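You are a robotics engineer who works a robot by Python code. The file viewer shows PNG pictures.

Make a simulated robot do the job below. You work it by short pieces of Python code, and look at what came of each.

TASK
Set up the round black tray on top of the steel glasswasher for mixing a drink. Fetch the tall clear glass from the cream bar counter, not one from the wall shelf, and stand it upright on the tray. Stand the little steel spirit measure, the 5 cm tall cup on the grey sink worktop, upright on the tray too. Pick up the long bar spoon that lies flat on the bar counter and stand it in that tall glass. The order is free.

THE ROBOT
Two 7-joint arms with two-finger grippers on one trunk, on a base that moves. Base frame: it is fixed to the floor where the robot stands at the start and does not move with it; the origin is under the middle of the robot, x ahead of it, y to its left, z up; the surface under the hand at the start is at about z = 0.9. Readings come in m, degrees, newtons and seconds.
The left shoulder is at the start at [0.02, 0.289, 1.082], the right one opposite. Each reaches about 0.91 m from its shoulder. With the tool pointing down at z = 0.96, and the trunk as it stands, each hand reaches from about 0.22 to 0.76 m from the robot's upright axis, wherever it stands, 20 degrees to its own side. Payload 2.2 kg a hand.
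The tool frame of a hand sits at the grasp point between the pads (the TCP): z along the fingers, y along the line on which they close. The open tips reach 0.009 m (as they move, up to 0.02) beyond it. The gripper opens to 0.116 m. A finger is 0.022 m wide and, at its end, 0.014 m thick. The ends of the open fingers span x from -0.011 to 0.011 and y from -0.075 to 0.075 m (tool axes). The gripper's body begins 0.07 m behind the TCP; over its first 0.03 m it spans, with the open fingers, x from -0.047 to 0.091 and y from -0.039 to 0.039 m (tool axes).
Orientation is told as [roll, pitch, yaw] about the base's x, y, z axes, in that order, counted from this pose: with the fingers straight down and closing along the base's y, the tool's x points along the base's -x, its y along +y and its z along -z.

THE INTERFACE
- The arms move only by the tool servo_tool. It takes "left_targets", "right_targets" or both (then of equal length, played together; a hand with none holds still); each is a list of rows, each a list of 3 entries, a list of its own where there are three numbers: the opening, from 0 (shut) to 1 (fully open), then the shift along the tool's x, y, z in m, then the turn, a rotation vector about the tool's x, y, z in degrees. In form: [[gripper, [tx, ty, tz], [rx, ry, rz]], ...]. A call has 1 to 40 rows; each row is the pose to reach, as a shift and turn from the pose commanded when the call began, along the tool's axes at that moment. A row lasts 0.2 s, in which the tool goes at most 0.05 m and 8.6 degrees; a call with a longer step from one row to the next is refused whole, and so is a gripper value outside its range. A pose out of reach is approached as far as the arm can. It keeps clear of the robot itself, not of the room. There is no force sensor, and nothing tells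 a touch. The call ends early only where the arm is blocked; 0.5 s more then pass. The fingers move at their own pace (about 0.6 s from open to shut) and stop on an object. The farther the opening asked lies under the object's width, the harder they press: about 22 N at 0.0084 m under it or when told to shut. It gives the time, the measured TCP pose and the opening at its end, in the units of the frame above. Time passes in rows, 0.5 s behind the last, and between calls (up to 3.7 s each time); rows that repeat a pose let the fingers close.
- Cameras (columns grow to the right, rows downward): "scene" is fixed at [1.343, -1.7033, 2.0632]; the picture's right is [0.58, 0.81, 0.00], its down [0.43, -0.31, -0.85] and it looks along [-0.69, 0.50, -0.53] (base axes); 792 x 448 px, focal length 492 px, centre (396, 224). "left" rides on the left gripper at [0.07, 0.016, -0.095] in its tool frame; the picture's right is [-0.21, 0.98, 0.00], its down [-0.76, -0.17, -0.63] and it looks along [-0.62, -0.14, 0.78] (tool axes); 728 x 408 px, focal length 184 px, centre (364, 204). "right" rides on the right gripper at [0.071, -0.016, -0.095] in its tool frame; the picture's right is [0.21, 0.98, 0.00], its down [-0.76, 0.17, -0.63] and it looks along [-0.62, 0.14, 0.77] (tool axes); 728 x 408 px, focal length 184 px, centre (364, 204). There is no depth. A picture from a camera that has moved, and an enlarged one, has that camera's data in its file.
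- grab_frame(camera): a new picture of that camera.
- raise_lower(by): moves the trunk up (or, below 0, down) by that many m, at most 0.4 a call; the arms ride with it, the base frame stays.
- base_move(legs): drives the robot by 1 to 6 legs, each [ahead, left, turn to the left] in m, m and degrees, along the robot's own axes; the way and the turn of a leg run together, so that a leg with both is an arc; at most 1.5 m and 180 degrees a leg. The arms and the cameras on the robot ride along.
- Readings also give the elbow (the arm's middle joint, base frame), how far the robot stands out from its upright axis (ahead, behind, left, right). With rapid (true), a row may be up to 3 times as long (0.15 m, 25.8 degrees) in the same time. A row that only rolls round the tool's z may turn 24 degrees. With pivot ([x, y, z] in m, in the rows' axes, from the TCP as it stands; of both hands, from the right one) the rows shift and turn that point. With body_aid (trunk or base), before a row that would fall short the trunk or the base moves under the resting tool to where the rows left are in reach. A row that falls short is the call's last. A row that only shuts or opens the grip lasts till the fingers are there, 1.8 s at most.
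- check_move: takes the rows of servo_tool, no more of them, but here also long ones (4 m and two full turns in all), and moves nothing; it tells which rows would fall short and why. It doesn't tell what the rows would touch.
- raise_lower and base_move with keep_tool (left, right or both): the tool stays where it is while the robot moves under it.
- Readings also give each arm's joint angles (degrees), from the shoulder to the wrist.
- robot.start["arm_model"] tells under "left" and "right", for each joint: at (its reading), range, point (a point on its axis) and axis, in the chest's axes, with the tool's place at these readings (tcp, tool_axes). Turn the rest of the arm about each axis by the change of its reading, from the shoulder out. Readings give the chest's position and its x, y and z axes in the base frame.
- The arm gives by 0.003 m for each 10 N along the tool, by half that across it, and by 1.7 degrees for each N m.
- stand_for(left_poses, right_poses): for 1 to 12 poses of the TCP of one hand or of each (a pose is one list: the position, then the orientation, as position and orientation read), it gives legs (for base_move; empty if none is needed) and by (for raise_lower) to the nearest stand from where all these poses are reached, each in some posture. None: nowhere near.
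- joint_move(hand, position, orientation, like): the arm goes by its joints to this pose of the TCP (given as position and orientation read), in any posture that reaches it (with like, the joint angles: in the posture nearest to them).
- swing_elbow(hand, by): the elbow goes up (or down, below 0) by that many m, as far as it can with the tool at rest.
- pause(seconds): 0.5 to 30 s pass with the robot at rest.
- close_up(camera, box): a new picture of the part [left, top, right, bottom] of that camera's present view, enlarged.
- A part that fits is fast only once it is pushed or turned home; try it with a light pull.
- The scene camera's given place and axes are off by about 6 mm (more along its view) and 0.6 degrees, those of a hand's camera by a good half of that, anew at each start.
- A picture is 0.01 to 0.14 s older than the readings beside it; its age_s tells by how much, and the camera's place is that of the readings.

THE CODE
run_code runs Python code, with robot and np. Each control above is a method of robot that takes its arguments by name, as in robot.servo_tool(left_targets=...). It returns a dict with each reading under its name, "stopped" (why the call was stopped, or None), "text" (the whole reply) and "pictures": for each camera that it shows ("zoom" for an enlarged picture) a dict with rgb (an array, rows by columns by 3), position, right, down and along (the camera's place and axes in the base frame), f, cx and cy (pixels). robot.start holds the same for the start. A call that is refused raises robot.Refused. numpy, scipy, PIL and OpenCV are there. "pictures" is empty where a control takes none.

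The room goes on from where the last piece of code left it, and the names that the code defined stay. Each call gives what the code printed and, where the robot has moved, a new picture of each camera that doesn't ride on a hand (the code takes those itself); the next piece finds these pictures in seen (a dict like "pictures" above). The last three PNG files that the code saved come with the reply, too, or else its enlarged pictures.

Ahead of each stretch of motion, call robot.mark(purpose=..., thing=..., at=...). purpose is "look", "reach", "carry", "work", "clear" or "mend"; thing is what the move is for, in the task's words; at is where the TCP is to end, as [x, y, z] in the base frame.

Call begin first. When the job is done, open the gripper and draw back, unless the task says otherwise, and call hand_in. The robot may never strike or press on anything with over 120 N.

Request:
begin()

```text
The code runs in /workdir/runs/start0.
time_s: 0.0
left_position: [0.438, 0.1784, 1.2303]
left_orientation: [0.0, 0.0, 0.1]
left_finger_gap: 0.1145
left_joint angles: [167.6, 6.1, 25.4, 84.7, -10.8, -86.5, 24.5]
left_elbow: [0.1233, 0.3138, 1.431]
right_position: [0.4173, -0.2265, 1.2178]
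right_orientation: [0.0, 0.2, 0.0]
right_finger_gap: 0.1143
right_joint angles: [170.0, 15.6, 27.6, 93.0, -18.5, -85.2, 27.5]
right_elbow: [0.1089, -0.3732, 1.4254]
trunk travel left (down, up): [-0.225, 0.265]
robot x, y, heading: [0.0008, -0.002, -0.0]
stands out: [0.49, 0.274, 0.383, 0.448]
chest position: [0.0034, -0.0002, 1.0797]
chest axes: [[1.0, 0.0, -0.003], [0.0, 1.0, 0.0004], [0.003, -0.0004, 1.0]]
at 0 s; pictures: scene
```

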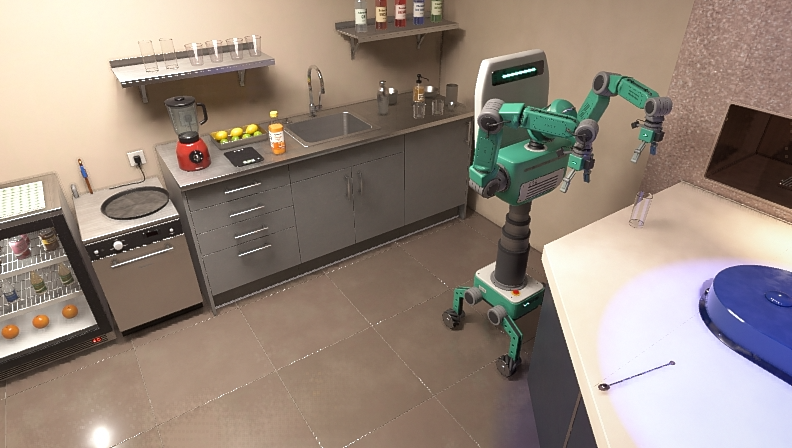

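```python
import numpy as np, cv2
from PIL import Image
print(robot.start.keys())
for k,v in robot.start.items():
    if k not in('pictures',): print(k, v)
def save(p,name):
    Image.fromarray(p['rgb']).save(name)
r=robot.grab_frame(camera='left'); pl=r['pictures']['left']; save(pl,'l.png')
print(r['text'])
r=robot.grab_frame(camera='right'); pr=r['pictures']['right']; save(pr,'r.png')
ps=robot.grab_frame(camera='scene')['pictures']['scene']
Image.fromarray(ps['rgb']).resize((1584,896),Image.LANCZOS).save('s.png')
print({k:v for k,v in ps.items() if k!='rgb'})
```

```text
dict_keys(['stopped', 'text', 'time_s', 'left_position', 'left_orientation', 'left_finger_gap', 'left_joint angles', 'left_elbow', 'right_position', 'right_orientation', 'right_finger_gap', 'right_joint angles', 'right_elbow', 'trunk travel left (down, up)', 'robot x, y, heading', 'stands out', 'chest position', 'chest axes', 'pictures', 'arm_model'])
stopped None
text time_s: 0.0
left_position: [0.438, 0.1784, 1.2303]
left_orientation: [0.0, 0.0, 0.1]
left_finger_gap: 0.1145
left_joint angles: [167.6, 6.1, 25.4, 84.7, -10.8, -86.5, 24.5]
left_elbow: [0.1233, 0.3138, 1.431]
right_position: [0.4173, -0.2265, 1.2178]
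right_orientation: [0.0, 0.2, 0.0]
right_finger_gap: 0.1143
right_joint angles: [170.0, 15.6, 27.6, 93.0, -18.5, -85.2, 27.5]
right_elbow: [0.1089, -0.3732, 1.4254]
trunk travel left (down, up): [-0.225, 0.265]
robot x, y, heading: [0.0008, -0.002, -0.0]
stands out: [0.49, 0.274, 0.383, 0.448]
chest position: [0.0034, -0.0002, 1.0797]
chest axes: [[1.0, 0.0, -0.003], [0.0, 1.0, 0.0004], [0.003, -0.0004, 1.0]]
time_s 0.0
left_position [0.438, 0.1784, 1.2303]
left_orientation [0.0, 0.0, 0.1]
left_finger_gap 0.1145
left_joint angles [167.6, 6.1, 25.4, 84.7, -10.8, -86.5, 24.5]
left_elbow [0.1233, 0.3138, 1.431]
right_position [0.4173, -0.2265, 1.2178]
right_orientation [0.0, 0.2, 0.0]
right_finger_gap 0.1143
right_joint angles [170.0, 15.6, 27.6, 93.0, -18.5, -85.2, 27.5]
right_elbow [0.1089, -0.3732, 1.4254]
trunk travel left (down, up) [-0.225, 0.265]
robot x, y, heading [0.0008, -0.002, -0.0]
stands out [0.49, 0.274, 0.383, 0.448]
chest position [0.0034, -0.0002, 1.0797]
chest axes [[1.0, 0.0, -0.003], [0.0, 1.0, 0.0004], [0.003, -0.0004, 1.0]]
arm_model {'left': {'at': [167.63, 6.08, 25.37, 84.72, -10.75, -86.49, 24.54], 'range': [[-66.0, 170.0], [-23.0, 147.0], [-147.0, 147.0], [2.0, 144.0], [-164.0, 164.0], [-115.0, 115.0], [-172.0, 172.0]], 'point': [[0.0168, 0.2161, 0.001], [0.0168, 0.2891, 0.001], [0.0398, 0.3007, 0.1071], [0.1212, 0.3144, 0.3501], [0.2229, 0.2744, 0.3747], [0.4304, 0.1797, 0.3619], [0.4307, 0.1797, 0.3069]], 'axis': [[0.0, -1.0, 0.0004], [-0.9774, 0.0001, 0.2114], [-0.2102, -0.1063, -0.9719], [0.3986, 0.8984, -0.1845], [-0.9083, 0.4145, 0.0564], [-0.4153, -0.9097, -0.0018], [-0.0051, 0.0003, 1.0]], 'slides': [False, False, False, False, False, False, False], 'tcp': [0.4314, 0.1796, 0.1542], 'tool_axes': [[-1.0, 0.0, -0.0051], [0.0, 1.0, -0.0003],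 [0.0051, -0.0003, -1.0]]}, 'right': {'at': [169.99, 15.6, 27.61, 93.04, -18.49, -85.22, 27.51], 'range': [[-66.0, 170.0], [-23.0, 147.0], [-147.0, 147.0], [2.0, 144.0], [-164.0, 164.0], [-115.0, 115.0], [-172.0, 172.0]], 'point': [[0.0168, -0.2152, 0.0012], [0.0168, -0.2881, 0.0012], [0.0348, -0.3174, 0.1049], [0.1047, -0.3719, 0.3458], [0.2064, -0.33, 0.3669], [0.4085, -0.2249, 0.3488], [0.4087, -0.225, 0.2938]], 'axis': [[0.0, -1.0, 0.0004], [0.9853, -0.0001, -0.1709], [0.1646, -0.2684, 0.9491], [-0.4159, 0.8536, 0.3136], [0.8844, 0.46, -0.0792], [0.4616, -0.8871, 0.0028], [0.005, -0.0005, -1.0]], 'slides': [False, False, False, False, False, False, False], 'tcp': [0.4095, -0.2251, 0.1412], 'tool_axes': [[-1.0, 0.0002, -0.005], [0.0002, 1.0, -0.0005], [0.005, -0.0005, -1.0]]}}
taken
{'position': array([ 1.343 , -1.7033,  2.0632]), 'right': array([0.5845, 0.8114, 0.    ]), 'down': array([ 0.4304, -0.31  , -0.8477]), 'along': array([-0.6879,  0.4955, -0.5304]), 'f': 491.7, 'cx': 396.0, 'cy': 224.0, 'age_s': 0.05}
at 0 s; pictures: l.png, r.png, s.png
```

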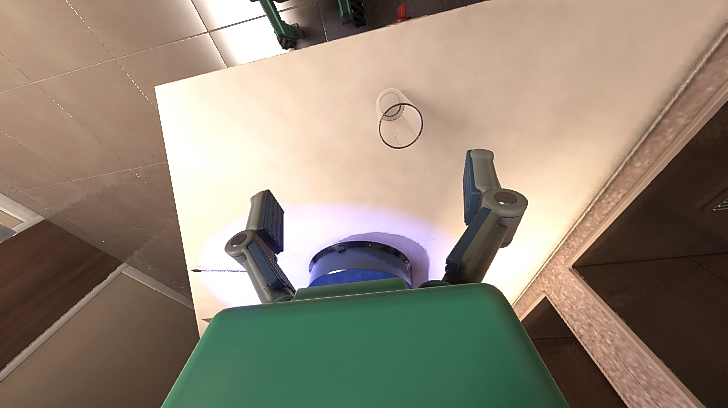

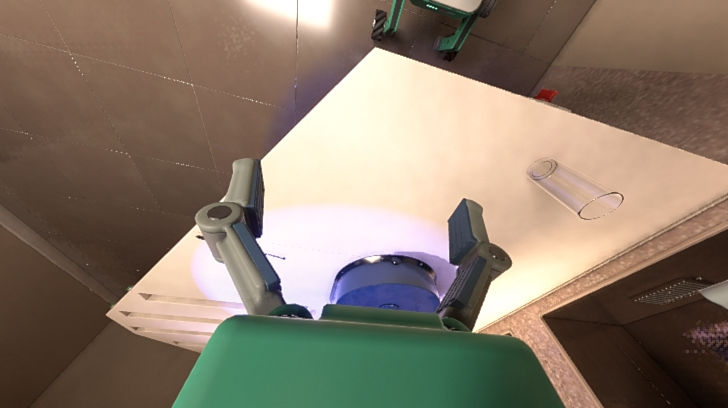

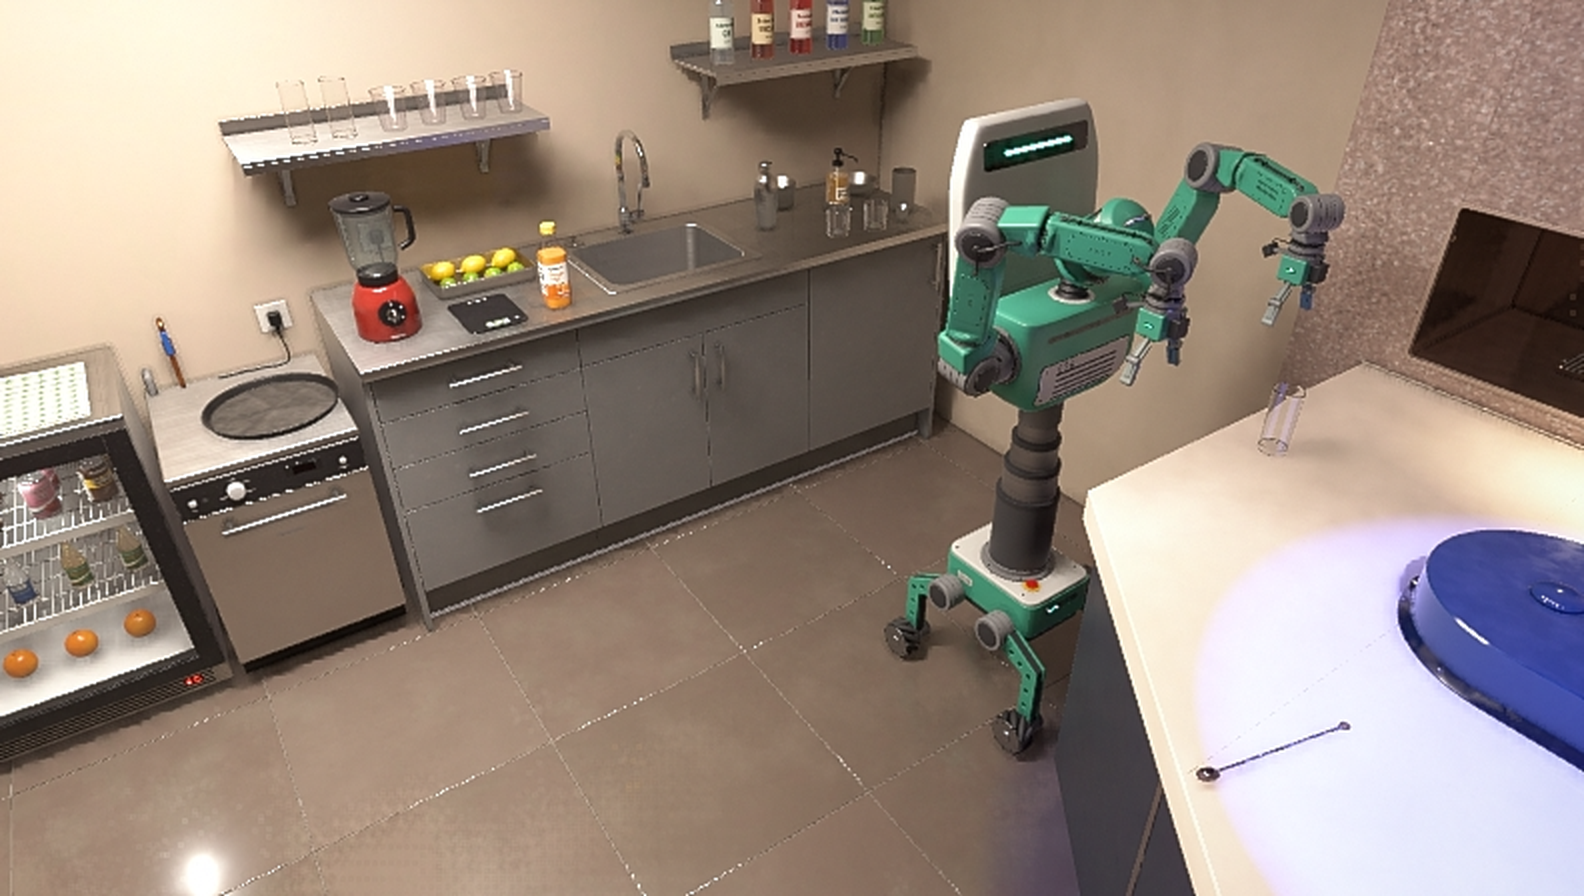

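```python
Z={}
def zoom(cam,box,name):
    r=robot.close_up(camera=cam,box=box); p=r['pictures']['zoom']; Z[name]=p; save(p,name+'.png')
    print(name,p['rgb'].shape,{k:np.round(v,4) for k,v in p.items() if k!='rgb'}); return p
zoom('scene',[360,60,492,135],'z_sink')
zoom('scene',[575,340,707,415],'z_spoon')
zoom('scene',[575,170,707,245],'z_glass')
```

```text
z_sink (448, 792, 3) {'position': array([ 1.343 , -1.7033,  2.0632]), 'right': array([0.5845, 0.8114, 0.    ]), 'down': array([ 0.4304, -0.31  , -0.8477]), 'along': array([-0.6879,  0.4955, -0.5304]), 'f': np.float64(2937.3), 'cx': np.float64(216.8), 'cy': np.float64(979.6), 'age_s': np.float64(0.05)}
z_spoon (448, 792, 3) {'position': array([ 1.343 , -1.7033,  2.0632]), 'right': array([0.5845, 0.8114, 0.    ]), 'down': array([ 0.4304, -0.31  , -0.8477]), 'along': array([-0.6879,  0.4955, -0.5304]), 'f': np.float64(2937.3), 'cx': np.float64(-1067.5), 'cy': np.float64(-692.9), 'age_s': np.float64(0.05)}
z_glass (448, 792, 3) {'position': array([ 1.343 , -1.7033,  2.0632]), 'right': array([0.5845, 0.8114, 0.    ]), 'down': array([ 0.4304, -0.31  , -0.8477]), 'along': array([-0.6879,  0.4955, -0.5304]), 'f': np.float64(2937.3), 'cx': np.float64(-1067.5), 'cy': np.float64(322.6), 'age_s': np.float64(0.05)}
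at 0 s; pictures: z_sink.png, z_spoon.png, z_glass.png
```

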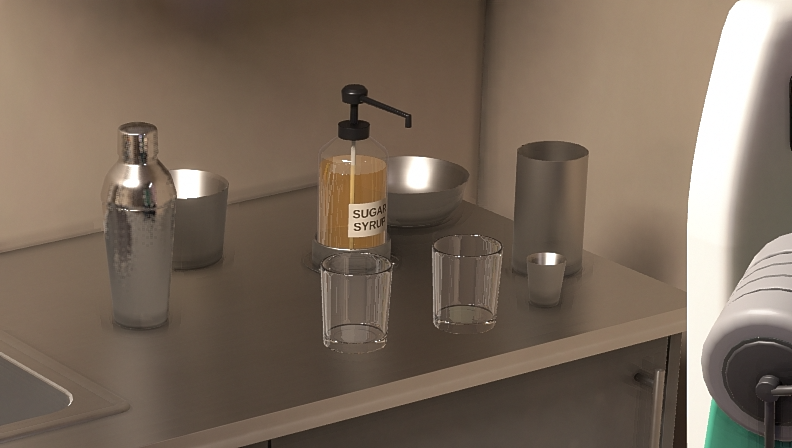

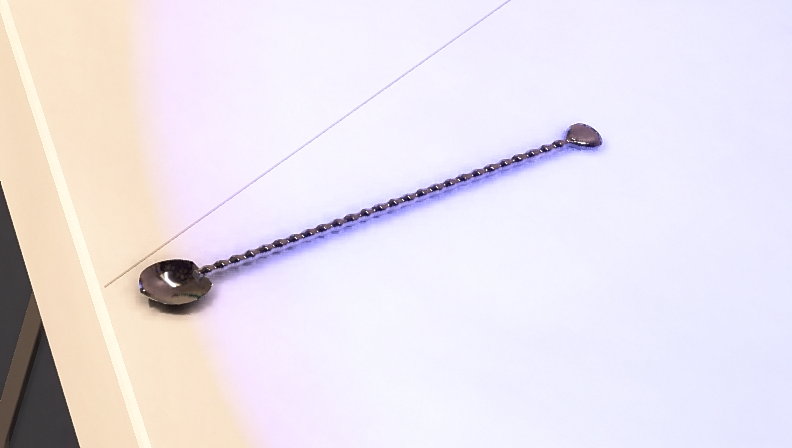

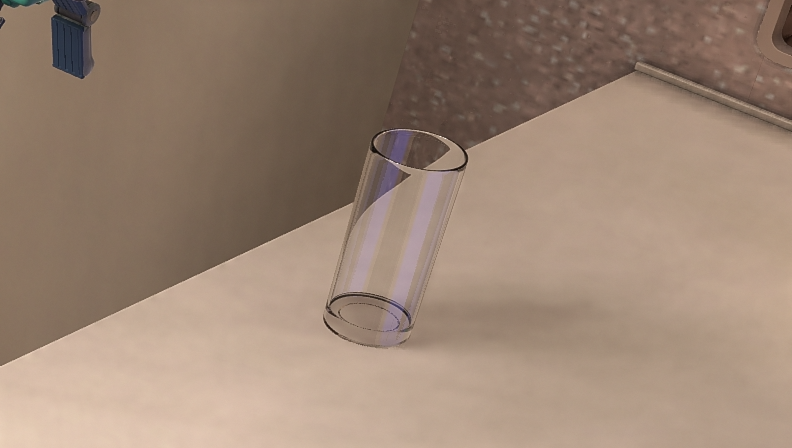

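```python
zoom('scene',[60,160,210,245],'z_tray')
zoom('left',[335,75,457,160],'zl_glass')
zoom('right',[510,140,645,230],'zr_glass')
print({k:np.round(v,4) for k,v in pl.items() if k!='rgb'})
print({k:np.round(v,4) for k,v in pr.items() if k!='rgb'})
```

```text
z_tray (448, 792, 3) {'position': array([ 1.343 , -1.7033,  2.0632]), 'right': array([0.5845, 0.8114, 0.    ]), 'down': array([ 0.4304, -0.31  , -0.8477]), 'along': array([-0.6879,  0.4955, -0.5304]), 'f': np.float64(2591.7), 'cx': np.float64(1771.6), 'cy': np.float64(337.3), 'age_s': np.float64(0.05)}
zl_glass (408, 728, 3) {'position': array([0.3678, 0.1928, 1.3263]), 'right': array([0.2138, 0.9769, 0.0016]), 'down': array([ 0.7583, -0.1671,  0.6302]), 'along': array([ 0.6158, -0.1335, -0.7764]), 'f': np.float64(884.9), 'cx': np.float64(210.4), 'cy': np.float64(619.2), 'age_s': np.float64(0.025)}
zr_glass (408, 728, 3) {'position': array([ 0.346 , -0.2411,  1.3126]), 'right': array([-2.161e-01,  9.763e-01,  3.000e-04]), 'down': array([0.7563, 0.1671, 0.6325]), 'along': array([ 0.6175,  0.1369, -0.7746]), 'f': np.float64(835.8), 'cx': np.float64(-603.9), 'cy': np.float64(290.1), 'age_s': np.float64(0.043)}
{'position': array([0.3678, 0.1928, 1.3263]), 'right': array([0.2138, 0.9769, 0.0016]), 'down': array([ 0.7583, -0.1671,  0.6302]), 'along': array([ 0.6158, -0.1335, -0.7764]), 'f': np.float64(184.4), 'cx': np.float64(364.0), 'cy': np.float64(204.0), 'age_s': np.float64(0.025)}
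{'position': array([ 0.346 , -0.2411,  1.3126]), 'right': array([-2.161e-01,  9.763e-01,  3.000e-04]), 'down': array([0.7563, 0.1671, 0.6325]), 'along': array([ 0.6175,  0.1369, -0.7746]), 'f': np.float64(184.4), 'cx': np.float64(364.0), 'cy': np.float64(204.0), 'age_s': np.float64(0.043)}
at 0 s; pictures: z_tray.png, zl_glass.png, zr_glass.png
```

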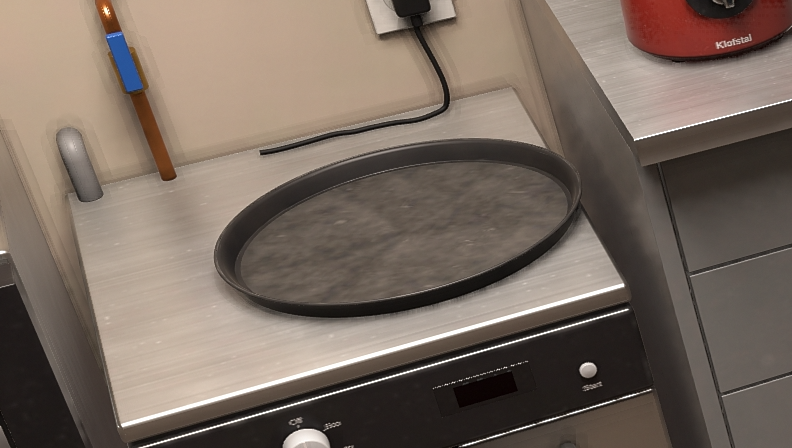

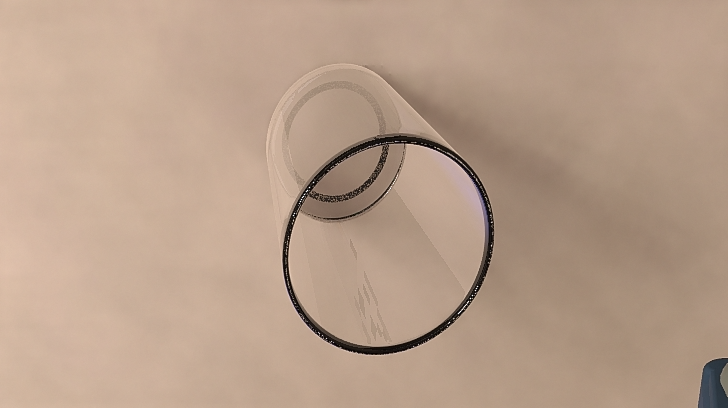

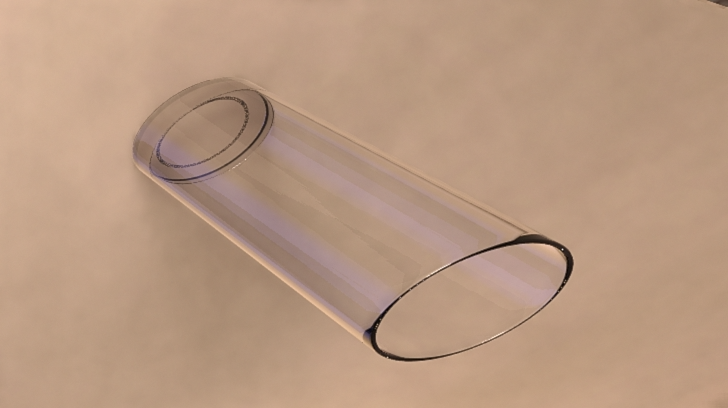

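```python
np.set_printoptions(precision=4,suppress=True)
def ray(p,u,v):
    d=np.array(p['along'])+np.array(p['right'])*(u-p['cx'])/p['f']+np.array(p['down'])*(v-p['cy'])/p['f']
    return np.array(p['position'],float),d/np.linalg.norm(d)
def onz(p,u,v,z):
    o,d=ray(p,u,v); return o+d*(z-o[2])/d[2]
def tri(*obs):
    A=np.zeros((3,3));b=np.zeros(3);R=[]
    for p,u,v in obs:
        o,d=ray(p,u,v);M=np.eye(3)-np.outer(d,d);A+=M;b+=M@o;R.append((o,M))
    x=np.linalg.solve(A,b)
    return x,[round(float(np.linalg.norm(M@(x-o))),4) for o,M in R]
def proj(p,X):
    X=np.asarray(X,float)-np.array(p['position'])
    z=X@np.array(p['along'])
    return np.stack([p['cx']+p['f']*(X@np.array(p['right']))/z,p['cy']+p['f']*(X@np.array(p['down']))/z],-1)
print('rim',tri((Z['zl_glass'],388,244),(Z['zr_glass'],471,298)),tri((Z['zl_glass'],388,244),(Z['zr_glass'],471,298),(Z['z_glass'],419,150)))
print('base',tri((Z['zl_glass'],335,140),(Z['zr_glass'],200,128)),tri((Z['zl_glass'],335,140),(Z['zr_glass'],200,128),(Z['z_glass'],367,325)))
print('corner',tri((pl,155,86),(pr,375,47)),tri((pl,155,86),(pr,375,47),(ps,544,246)))
for z in (0.88,0.9,0.92):
    print(z,'spoon',onz(Z['z_spoon'],175,285,z),onz(Z['z_spoon'],585,136,z))
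    print(' counter',onz(ps,544,246,z),onz(ps,682,182,z),onz(ps,609,447,z))
    print(' worktop front',onz(ps,181,187,z),onz(ps,473,112,z),' back',onz(ps,155,145,z))
    print(' measure',onz(Z['z_sink'],545,300,z))
print('floor: cabinet',onz(ps,215,315,0),onz(ps,465,219,0),'washer',onz(ps,123,337,0),onz(ps,203,306,0))
for z in (0.7,0.75,0.8,0.85):
    print(z,'washer',onz(Z['z_tray'],120,428,z),onz(Z['z_tray'],626,285,z),onz(Z['z_tray'],512,88,z),onz(Z['z_tray'],68,195,z),'tray',onz(Z['z_tray'],402,232,z))
```

```text
rim (array([0.4594, 0.2276, 1.0535]), [0.0033, 0.0033]) (array([0.4627, 0.2314, 1.0528]), [0.007, 0.0009, 0.0068])
base (array([0.46  , 0.2279, 0.9089]), [0.0042, 0.0042]) (array([0.4634, 0.2315, 0.9068]), [0.0078, 0.0016, 0.0066])
corner (array([ 0.3301, -0.224 ,  0.8921]), [0.0033, 0.0033]) (array([ 0.3317, -0.2202,  0.8985]), [0.0048, 0.0047, 0.004])
0.88 spoon [ 0.91   -0.6324  0.88  ] [ 0.9777 -0.3742  0.88  ]
 counter [ 0.3172 -0.1921  0.88  ] [0.3492 0.8645 0.88  ] [ 1.0332 -0.7897  0.88  ]
 worktop front [-1.1315 -1.2873  0.88  ] [-1.0928  0.7282  0.88  ]  back [-1.7892 -1.2602  0.88  ]
 measure [-1.2132  0.6254  0.88  ]
0.9 spoon [ 0.9174 -0.6505  0.9   ] [ 0.9839 -0.3967  0.9   ]
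 counter [ 0.3346 -0.2177  0.9   ] [0.366  0.8211 0.9   ] [ 1.0385 -0.8051  0.9   ]
 worktop front [-1.0897 -1.2944  0.9   ] [-1.0516  0.6871  0.9   ]  back [-1.7362 -1.2677  0.9   ]
 measure [-1.17   0.586  0.9  ]
0.92 spoon [ 0.9247 -0.6686  0.92  ] [ 0.9901 -0.4192  0.92  ]
 counter [ 0.3519 -0.2432  0.92  ] [0.3828 0.7777 0.92  ] [ 1.0437 -0.8206  0.92  ]
 worktop front [-1.0479 -1.3014  0.92  ] [-1.0105  0.646   0.92  ]  back [-1.6833 -1.2752  0.92  ]
 measure [-1.1268  0.5467  0.92  ]
floor: cabinet [-1.1288 -1.2847  0.    ] [-1.07    0.7187  0.    ] washer [-1.2559 -1.778   0.    ] [-1.2539 -1.3184  0.    ]
0.7 washer [-1.2013 -1.7822  0.7   ] [-1.1931 -1.3233  0.7   ] [-1.7347 -1.3055  0.7   ] [-1.7441 -1.762   0.7   ] tray [-1.4448 -1.4853  0.7   ]
0.75 washer [-1.108  -1.7793  0.75  ] [-1.1001 -1.3372  0.75  ] [-1.6218 -1.3201  0.75  ] [-1.6309 -1.7598  0.75  ] tray [-1.3426 -1.4933  0.75  ]
0.8 washer [-1.0147 -1.7764  0.8   ] [-1.0071 -1.3511  0.8   ] [-1.5089 -1.3347  0.8   ] [-1.5176 -1.7577  0.8   ] tray [-1.2403 -1.5013  0.8   ]
0.85 washer [-0.9213 -1.7735  0.85  ] [-0.9141 -1.3651  0.85  ] [-1.396  -1.3493  0.85  ] [-1.4044 -1.7555  0.85  ] tray [-1.1381 -1.5093  0.85  ]
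at 0 s; pictures: none, as the robot has not moved
```

```python
from scipy.spatial.transform import Rotation as Rot, Slerp
from scipy.optimize import least_squares
R0=np.diag([-1.,1,-1])
def ori2R(o): return Rot.from_euler('xyz',o,degrees=True).as_matrix()@R0
def R2ori(R): return Rot.from_matrix(R@R0.T).as_euler('xyz',degrees=True)
def toolR(yaw,tilt,roll=0):
    # yaw: heading of fingers' lean; tilt: degrees from straight down toward that heading
    return Rot.from_euler('z',yaw,degrees=True).as_matrix()@Rot.from_euler('y',-tilt,degrees=True).as_matrix()@R0@Rot.from_euler('z',roll,degrees=True).as_matrix()
AM=robot.start['arm_model']
def fk(hand,q):
    m=AM[hand]; R=np.eye(3); t=np.zeros(3); pts=[]
    for i in range(7):
        p=np.array(m['point'][i]); a=np.array(m['axis'][i]); a=a/np.linalg.norm(a)
        pts.append(R@p+t)
        Ri=Rot.from_rotvec(a*np.radians(q[i]-m['at'][i])).as_matrix()
        t=R@(p-Ri@p)+t; R=R@Ri
    return R@np.array(m['tcp'])+t, R@np.array(m['tool_axes']).T, np.array(pts)
def ik(hand,P,Rt,q0,w=0.002):
    rg=np.array(AM[hand]['range']); q0=np.clip(np.array(q0,float),rg[:,0]+.1,rg[:,1]-.1)
    def f(q):
        p,R,_=fk(hand,q)
        return np.r_[(p-P)*10,Rot.from_matrix(R@Rt.T).as_rotvec()*2,np.radians(q-q0)*w]
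    s=least_squares(f,q0,bounds=(rg[:,0],rg[:,1]))
    return s.x,np.linalg.norm(s.fun[:6])
S=dict(robot.start)
print(fk('left',S['left_joint angles'])[:2])
print('wheels',onz(ps,508,366,0.06),onz(ps,452,319,0.06))
print('wheels L cam',onz(pl,288,38,0.06),onz(pl,352,15,0.06),'R cam',onz(pr,380,25,0.06),onz(pr,448,46,0.06))
print('counter foot',onz(ps,528,390,0),onz(ps,537,447,0))
print('side wall foot',onz(ps,470,210,0),onz(ps,541,251,0))
zoom('scene',[420,240,660,448],'z_base')
zoom('right',[180,200,330,290],'zr_spoon')
zoom('left',[170,225,290,315],'zl_spoon')
```

```text
(array([0.4315, 0.1797, 0.1542]), array([[-1.    ,  0.0011,  0.0051],
       [ 0.0011,  1.    , -0.    ],
       [-0.0051, -0.    , -1.    ]]))
wheels [ 0.2306 -0.1766  0.06  ] [-0.21   -0.1796  0.06  ]
wheels L cam [ 0.2218 -0.1705  0.06  ] [0.2117 0.1698 0.06  ] R cam [ 0.2239 -0.1875  0.06  ] [0.2233 0.1761 0.06  ]
counter foot [ 0.3685 -0.1654  0.    ] [ 0.6099 -0.3782  0.    ]
side wall foot [-1.1519  0.8497  0.    ] [-0.4161  0.8634  0.    ]
z_base (448, 792, 3) {'position': array([ 1.343 , -1.7033,  2.0632]), 'right': array([0.5845, 0.8114, 0.    ]), 'down': array([ 0.4304, -0.31  , -0.8477]), 'along': array([-0.6879,  0.4955, -0.5304]), 'f': np.float64(1059.1), 'cx': np.float64(85.8), 'cy': np.float64(-34.5), 'age_s': np.float64(0.05)}
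zr_spoon (408, 728, 3) {'position': array([ 0.346 , -0.2411,  1.3126]), 'right': array([-0.2161,  0.9763,  0.0003]), 'down': array([0.7563, 0.1671, 0.6325]), 'along': array([ 0.6175,  0.1369, -0.7746]), 'f': np.float64(835.8), 'cx': np.float64(858.1), 'cy': np.float64(18.1), 'age_s': np.float64(0.043)}
zl_spoon (408, 728, 3) {'position': array([0.3678, 0.1928, 1.3263]), 'right': array([0.2138, 0.9769, 0.0016]), 'down': array([ 0.7583, -0.1671,  0.6302]), 'along': array([ 0.6158, -0.1335, -0.7764]), 'f': np.float64(835.8), 'cx': np.float64(971.5), 'cy': np.float64(-95.2), 'age_s': np.float64(0.025)}
at 0 s; pictures: z_base.png, zr_spoon.png, zl_spoon.png
```

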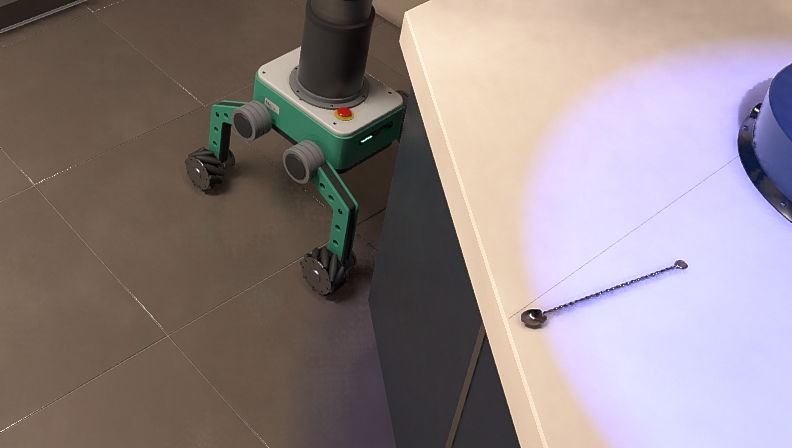

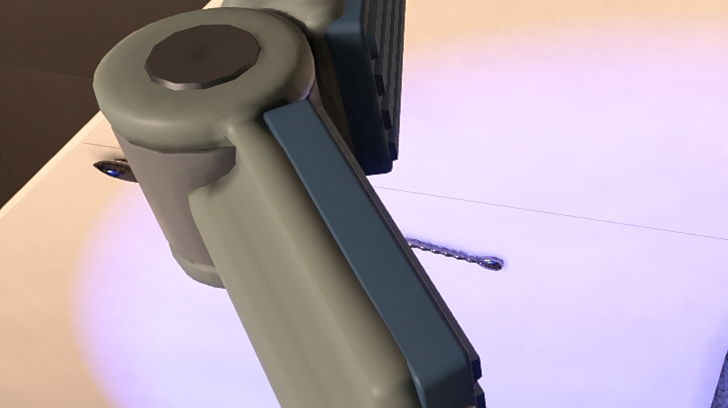

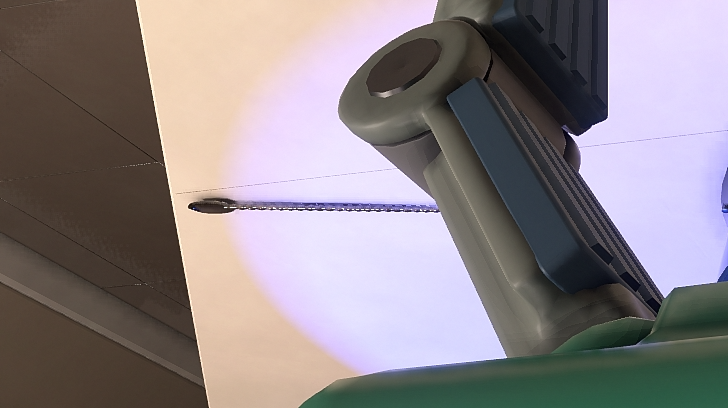

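```python
print('spoon end',tri((Z['z_spoon'],585,136),(Z['zr_spoon'],492,263)),'bowl',tri((Z['z_spoon'],175,285),(Z['zl_spoon'],212,206)))
def pose(hand): return np.array(S[hand+'_position']),ori2R(S[hand+'_orientation'])
def upd(r):
    for k,v in r.items():
        if k not in('pictures','text'): S[k]=v
    return r
def chest():
    return np.array(S['chest position']),np.array(S['chest axes']).T
def path(start,way,step=0.035,ang=7.0,smooth=True):
    """start=(P,R,g); way=list of (P,R,g[,step]) -> list of world poses"""
    out=[];P0,Ra,g0=start
    for w in way:
        P1,Rb,g1=np.array(w[0],float),w[1],w[2]; st=w[3] if len(w)>3 else step
        a=np.degrees(Rot.from_matrix(Ra.T@Rb).magnitude())
        n=max(1,int(np.ceil(max(np.linalg.norm(P1-P0)/st,a/ang))))
        sl=Slerp([0,1],Rot.from_matrix([Ra,Rb]))
        for i in range(1,n+1):
            t=i/n; out.append((P0+(P1-P0)*t,sl(t).as_matrix(),g0+(g1-g0)*t))
        P0,Ra,g0=P1,Rb,g1
    return out
def rows(base,poses):
    P0,Ra=base
    return [[float(np.clip(g,0,1)),[float(x) for x in Ra.T@(P-P0)],[float(x) for x in np.degrees(Rot.from_matrix(Ra.T@R).as_rotvec())]] for P,R,g in poses]
def simq(hand,poses,q=None,ch=None):
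    c,Rc=ch or chest(); q=np.array(S[hand+'_joint angles'] if q is None else q); out=[]
    for P,R,g in poses:
        q,e=ik(hand,Rc.T@(P-c),Rc.T@R,q); out.append((q,e,Rc@fk(hand,q)[2][3]+c))
    return out
G=np.array([0.460,0.228,1.005])
for yaw in (-20,-40,-55,-70):
    Rg=toolR(yaw,70); zt=Rg[:,2]; h=np.array([np.cos(np.radians(yaw)),np.sin(np.radians(yaw)),0])
    pre=G-0.085*h+[0,0,0.04]
    pp=path((*pose('left'),1),[(pre+[0,0,0.07],toolR(yaw*.8,55),1),(pre,Rg,1),(G,Rg,1)])
    o=simq('left',pp)
    print(yaw,len(pp),max(e for q,e,_ in o))
    for q,e,el in o[-5::2]: print('  ',q.round(0),el.round(2))
    print(robot.check_move(left_targets=rows(pose('left'),pp))['text'])
```

```text
spoon end (array([ 0.9864, -0.4067,  0.9086]), [0.0003, 0.0003]) bowl (array([ 0.9133, -0.6497,  0.8968]), [0.0036, 0.0036])
-20 15 0.7139709973135577
   [  66.   68.  147.  144. -107.  -78.   49.] [0.17 0.62 1.04]
   [  49.   70.  147.  144. -123.  -61.   46.] [0.14 0.63 1.01]
   [  40.   55.  147.  144. -147.  -70.   48.] [0.18 0.58 0.93]
left hand would fall short: row 9, 10, 11, 12, 13, 14, 15 (row 9: joint 1, 4 at its end (1 is at the shoulder); short by 0.014 m and 5.0 degrees; the last pose is in reach with the trunk moved by -0.15 m; with body_aid the robot looks for a place from which the rows are in reach)
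-40 16 0.1395422441268529
   [ 51.  92. 147. 144. -95. -38.  24.] [0.04 0.65 1.1 ]
   [  39.   88.  147.  144. -114.  -28.   31.] [0.06 0.65 1.08]
   [  41.   71.  143.  140. -127.  -41.   34.] [0.13 0.63 0.99]
left hand would fall short: row 11, 12, 13, 14 (row 11: joint 4 at its end (1 is at the shoulder); short by 0.007 m and 1.0 degrees; another posture of the arm reaches the last pose; with body_aid the robot looks for a place from which the rows are in reach)
-55 16 2.464370856635617e-06
   [166.  94.  32. 135. -71. -40.  -9.] [0.04 0.65 1.07]
   [159.  87.  24. 134. -62. -22. -26.] [0.06 0.65 1.1 ]
   [140.  71.  33. 132. -57.  -4. -29.] [0.13 0.63 1.17]
every row is in reach
-70 17 2.7310644640862223e-06
   [157.  85.  33. 123. -38. -42. -47.] [0.06 0.65 1.12]
   [144.  80.  35. 122. -21. -35. -70.] [0.09 0.64 1.13]
   [130.  71.  43. 122. -12. -24. -79.] [0.14 0.62 1.15]
every row is in reach
at 0 s; pictures: scene
```

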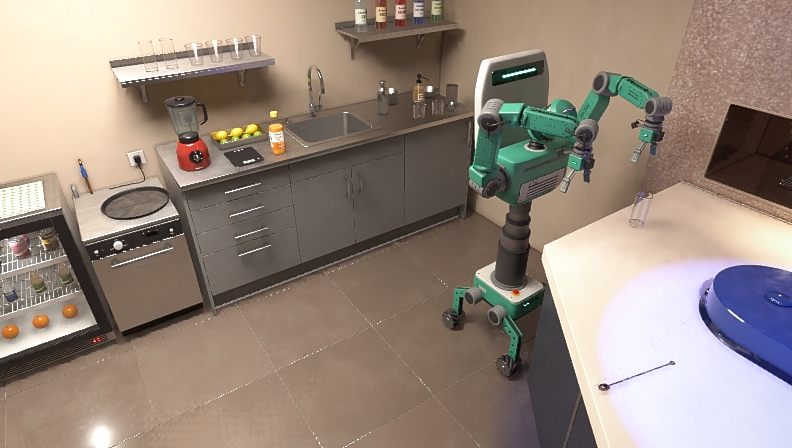

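```python
from scipy.interpolate import CubicSpline, PchipInterpolator
def curve(start,way,step=0.04,ang=7.5,n=None,ease=True):
    """smooth path through waypoints (P,R,g), evenly timed with soft ends"""
    W=[start]+[(np.array(w[0],float),w[1],w[2]) for w in way]
    Ps=np.array([w[0] for w in W]); Rs=Rot.from_matrix([w[1] for w in W]); gs=[w[2] for w in W]
    d=[max(np.linalg.norm(Ps[i+1]-Ps[i])/step,np.degrees((Rs[i].inv()*Rs[i+1]).magnitude())/ang,1e-3) for i in range(len(W)-1)]
    s=np.r_[0,np.cumsum(d)]
    fp=PchipInterpolator(s,Ps) ; sl=Slerp(s,Rs)
    u=np.linspace(0,s[-1],400); PP=fp(u); RR=sl(u)
    c=np.maximum(np.linalg.norm(np.diff(PP,axis=0),axis=1)/step,np.degrees((RR[:-1].inv()*RR[1:]).magnitude())/ang)+1e-9
    c=np.r_[0,np.cumsum(c)]
    if n is None: n=int(np.ceil(c[-1]+(1.2 if ease else 0)))
    w=np.ones(n)
    if ease and n>=3: w[0]=0.55; w[-1]=0.4; 
    if ease and n>=6: w[-2]=0.85
    t=np.cumsum(w)/w.sum(); uu=np.clip(np.interp(t*c[-1],c,u),0,s[-1])
    return [(fp(x),sl(x).as_matrix(),float(np.interp(x,s,gs))) for x in uu]
def rep(r,hands=('left','right')):
    print('t',r['time_s'],'stopped',r['stopped'],'base',r['robot x, y, heading'],'chest',r['chest position'],'out',r['stands out'])
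    for h in hands: print(' ',h,r[h+'_position'],r[h+'_orientation'],'gap',r[h+'_finger_gap'],'q',r[h+'_joint angles'],'elbow',r[h+'_elbow'])
def go(left=None,right=None,**kw):
    a={}
    if left and right:
        n=max(len(left),len(right)); left=left+[left[-1]]*(n-len(left)); right=right+[right[-1]]*(n-len(right))
    if left: a['left_targets']=rows(pose('left'),left)
    if right: a['right_targets']=rows(pose('right'),right)
    r=upd(robot.servo_tool(**a,**kw)); rep(r); return r
def chk(left=None,right=None):
    a={}
    if left and right:
        n=max(len(left),len(right)); left=left+[left[-1]]*(n-len(left)); right=right+[right[-1]]*(n-len(right))
    if left: a['left_targets']=rows(pose('left'),left)
    if right: a['right_targets']=rows(pose('right'),right)
    t=robot.check_move(**a)['text']; print(t); return 'every row is in reach' in t
def pic(cam,name=None):
    p=robot.grab_frame(camera=cam)['pictures'][cam]
    if name: Z[name]=p; save(p,name+'.png')
    return p
def hv(yaw): return np.array([np.cos(np.radians(yaw)),np.sin(np.radians(yaw)),0])
UP=np.array([0,0,1.])
yawG=-62; Rg=toolR(yawG,70); h=hv(yawG)
pre=G-0.06*h+0.03*UP
pp=curve((*pose('left'),1),[(G-0.075*h+0.12*UP,toolR(yawG*0.8,52),1),(pre,Rg,1)])
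print(len(pp))
if chk(left=pp+curve((pre,Rg,1),[(G,Rg,1)])):
    robot.mark(purpose='reach',thing='tall clear glass',at=[float(x) for x in G])
    r=go(left=pp); print(r['pictures'].keys())
    pic('left','l1'); pic('right','r1')
```

```text
14
every row is in reach
t 4.1 stopped None base [0.0008, -0.002, -0.0] chest [0.0025, 0.0031, 1.0828] out [0.501, 0.275, 0.725, 0.446]
  left [0.4288, 0.2806, 1.0364] [0.3, -70.1, -62.1] gap 0.1145 q [135.9, 87.4, 47.9, 129.7, -44.7, -29.2, -45.0] elbow [0.0634, 0.6502, 1.0998]
  right [0.4178, -0.225, 1.218] [0.0, 0.2, 0.0] gap 0.1143 q [169.9, 15.8, 27.5, 93.4, -18.6, -84.9, 27.4] elbow [0.1094, -0.3728, 1.4296]
dict_keys([])
at 4 s; pictures: scene, l1.png, r1.png
```

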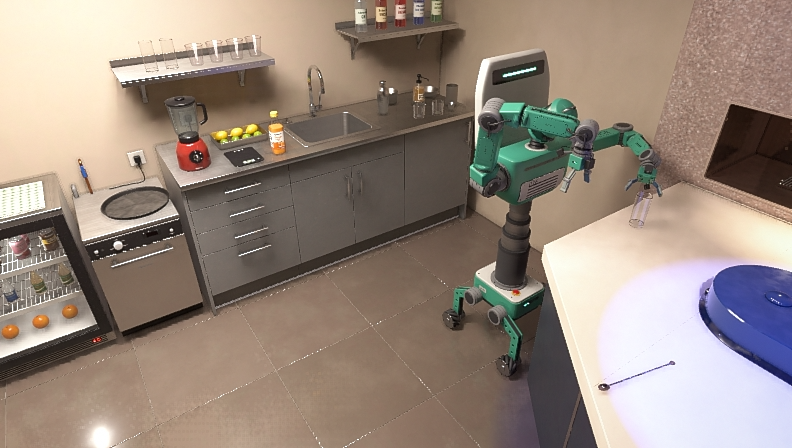

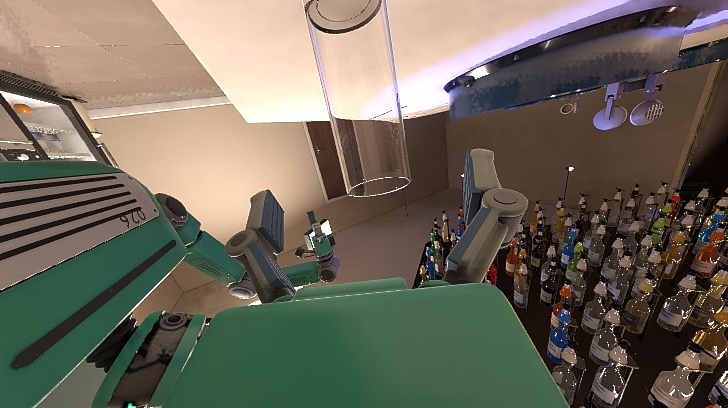

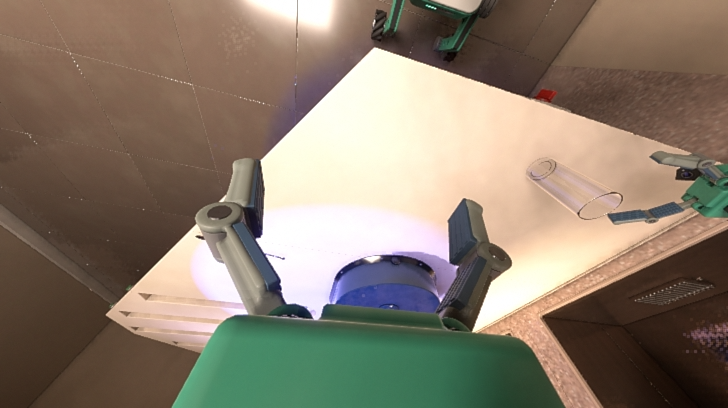

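```python
zoom('left',[290,0,440,205],'zl_g2')
def circ(c,r,n=90):
    a=np.linspace(0,2*np.pi,n); return np.array(c)+np.c_[r*np.cos(a),r*np.sin(a),0*a]
def overlay(p,curves,name,scale=1):
    im=np.ascontiguousarray(p['rgb'].copy())
    if scale!=1: im=cv2.resize(im,None,fx=scale,fy=scale,interpolation=cv2.INTER_CUBIC)
    for C in curves:
        uv=proj(p,np.atleast_2d(C))*scale
        for u,v in uv:
            if abs(u)<5000 and abs(v)<5000: cv2.circle(im,(int(round(u)),int(round(v))),1,(0,255,0),-1)
    Image.fromarray(im).save(name+'.png')
cs=[circ([0.46,0.228,1.053],0.032,40),circ([0.46,0.228,0.903],0.030,40)]
overlay(Z['zl_g2'],cs,'o1',2); overlay(Z['zl_glass'],cs,'o2'); overlay(Z['zr_glass'],cs,'o3')
```

```text
zl_g2 (408, 728, 3) {'position': array([0.3892, 0.388 , 1.0027]), 'right': array([0.8958, 0.3945, 0.2045]), 'down': array([-0.3076,  0.2185,  0.9261]), 'along': array([ 0.3207, -0.8925,  0.3171]), 'f': np.float64(366.9), 'cx': np.float64(362.0), 'cy': np.float64(406.0), 'age_s': np.float64(0.047)}
at 4 s; pictures: o1.png, o2.png, o3.png
```

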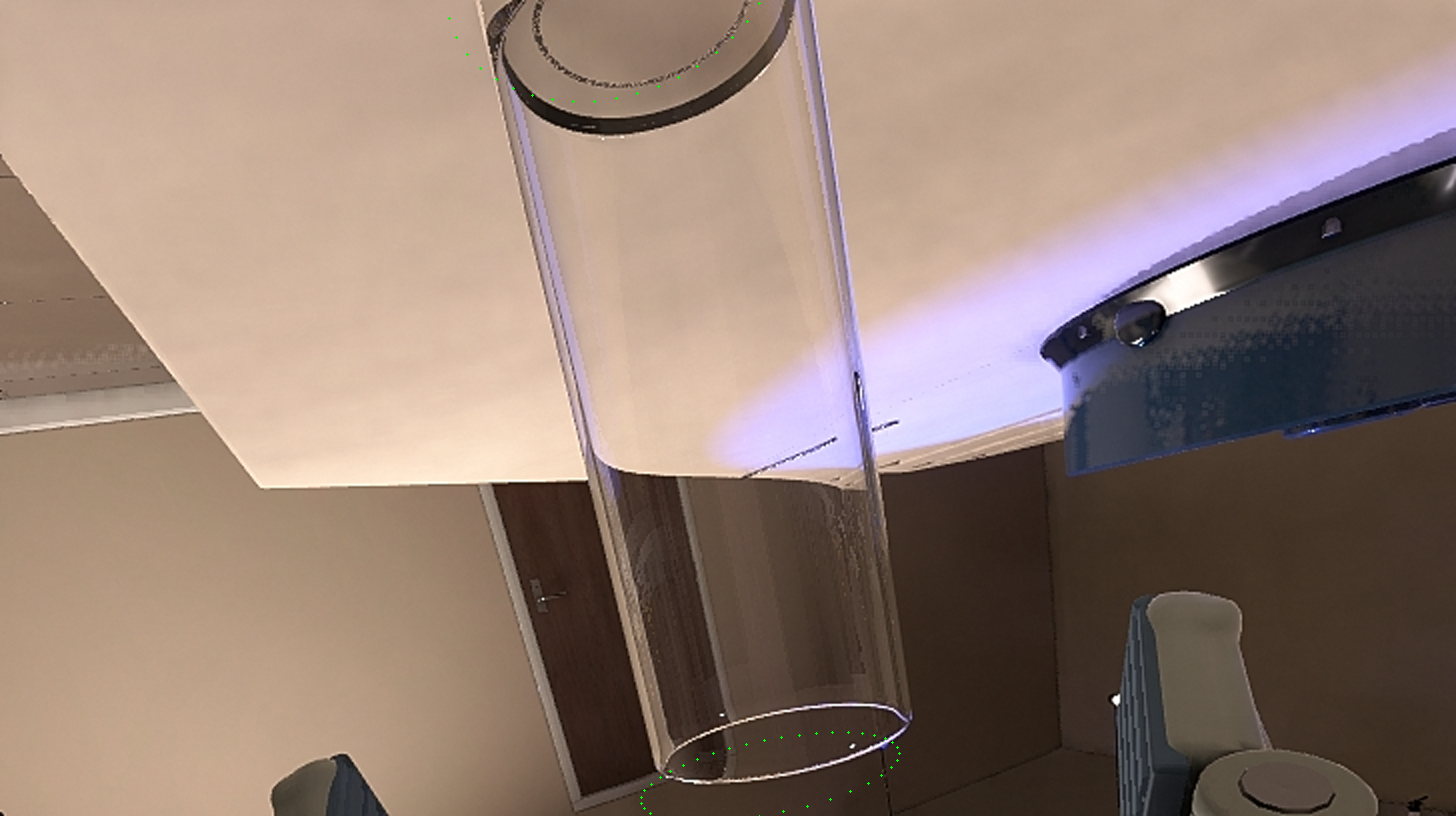

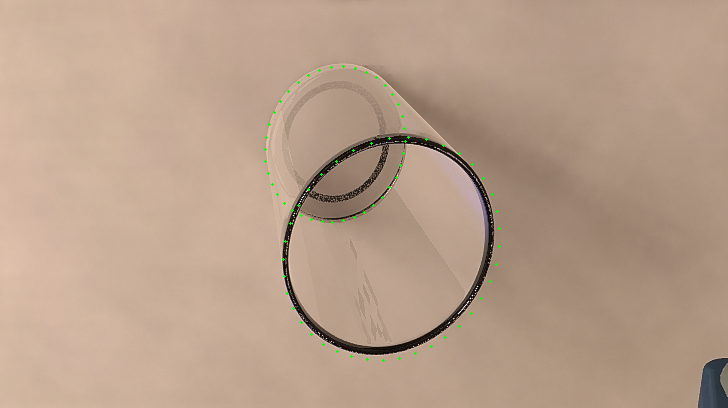

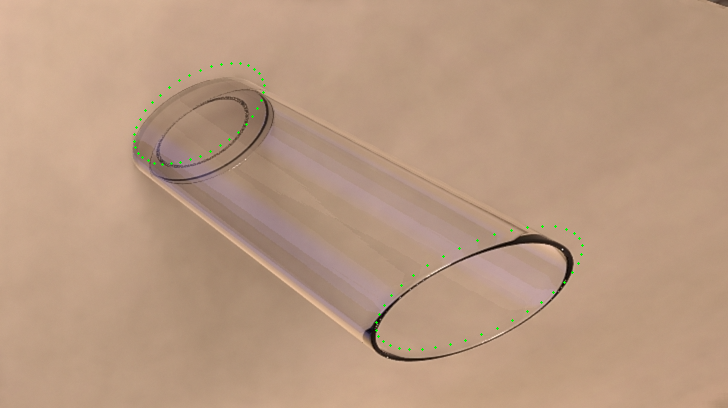

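```python
zoom('left',[200,180,321,290],'zl_fa')
zoom('left',[430,140,551,250],'zl_fb')
zoom('scene',[600,150,732,235],'z_g2')
```

```text
zl_fa (408, 728, 3) {'position': array([0.3892, 0.388 , 1.0027]), 'right': array([0.8958, 0.3945, 0.2045]), 'down': array([-0.3076,  0.2185,  0.9261]), 'along': array([ 0.3207, -0.8925,  0.3171]), 'f': np.float64(683.8), 'cx': np.float64(747.9), 'cy': np.float64(89.0), 'age_s': np.float64(0.047)}
zl_fb (408, 728, 3) {'position': array([0.3892, 0.388 , 1.0027]), 'right': array([0.8958, 0.3945, 0.2045]), 'down': array([-0.3076,  0.2185,  0.9261]), 'along': array([ 0.3207, -0.8925,  0.3171]), 'f': np.float64(683.8), 'cx': np.float64(-105.2), 'cy': np.float64(237.4), 'age_s': np.float64(0.047)}
z_g2 (448, 792, 3) {'position': array([ 1.343 , -1.7033,  2.0632]), 'right': array([0.5845, 0.8114, 0.    ]), 'down': array([ 0.4304, -0.31  , -0.8477]), 'along': array([-0.6879,  0.4955, -0.5304]), 'f': np.float64(2591.7), 'cx': np.float64(-1027.1), 'cy': np.float64(390.0), 'age_s': np.float64(0.038)}
at 4 s; pictures: zl_fa.png, zl_fb.png, z_g2.png
```

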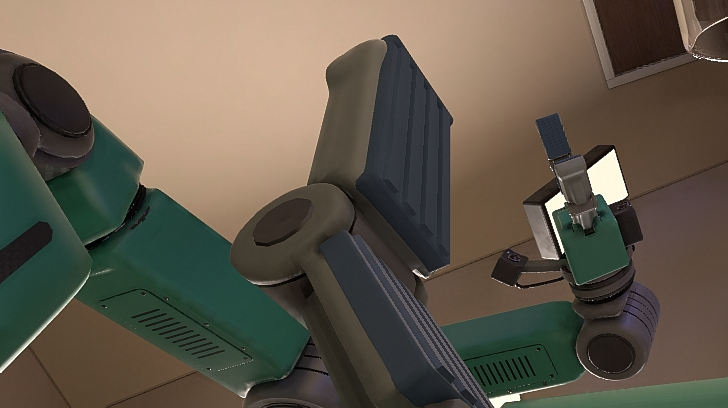

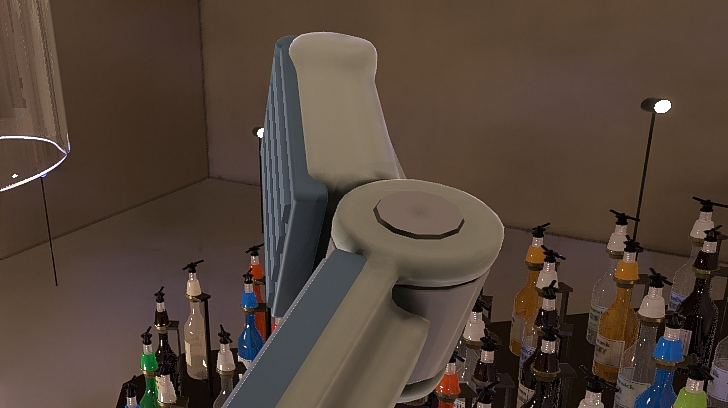

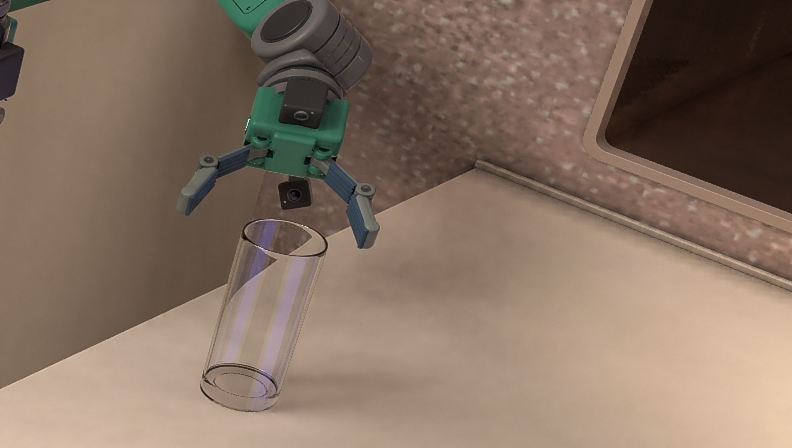

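```python
zoom('right',[170,145,291,255],'zr_fa')
zoom('right',[420,185,541,295],'zr_fb')
zoom('right',[560,135,728,235],'zr_g2')
```

```text
zr_fa (408, 728, 3) {'position': array([ 0.346 , -0.2395,  1.3128]), 'right': array([-0.2129,  0.9771, -0.0005]), 'down': array([0.7577, 0.1655, 0.6312]), 'along': array([ 0.6168,  0.134 , -0.7756]), 'f': np.float64(683.8), 'cx': np.float64(859.2), 'cy': np.float64(218.8), 'age_s': np.float64(0.031)}
zr_fb (408, 728, 3) {'position': array([ 0.346 , -0.2395,  1.3128]), 'right': array([-0.2129,  0.9771, -0.0005]), 'down': array([0.7577, 0.1655, 0.6312]), 'along': array([ 0.6168,  0.134 , -0.7756]), 'f': np.float64(683.8), 'cx': np.float64(-68.1), 'cy': np.float64(70.5), 'age_s': np.float64(0.031)}
zr_g2 (408, 728, 3) {'position': array([ 0.346 , -0.2395,  1.3128]), 'right': array([-0.2129,  0.9771, -0.0005]), 'down': array([0.7577, 0.1655, 0.6312]), 'along': array([ 0.6168,  0.134 , -0.7756]), 'f': np.float64(752.2), 'cx': np.float64(-757.1), 'cy': np.float64(281.5), 'age_s': np.float64(0.031)}
at 4 s; pictures: zr_fa.png, zr_fb.png, zr_g2.png
```

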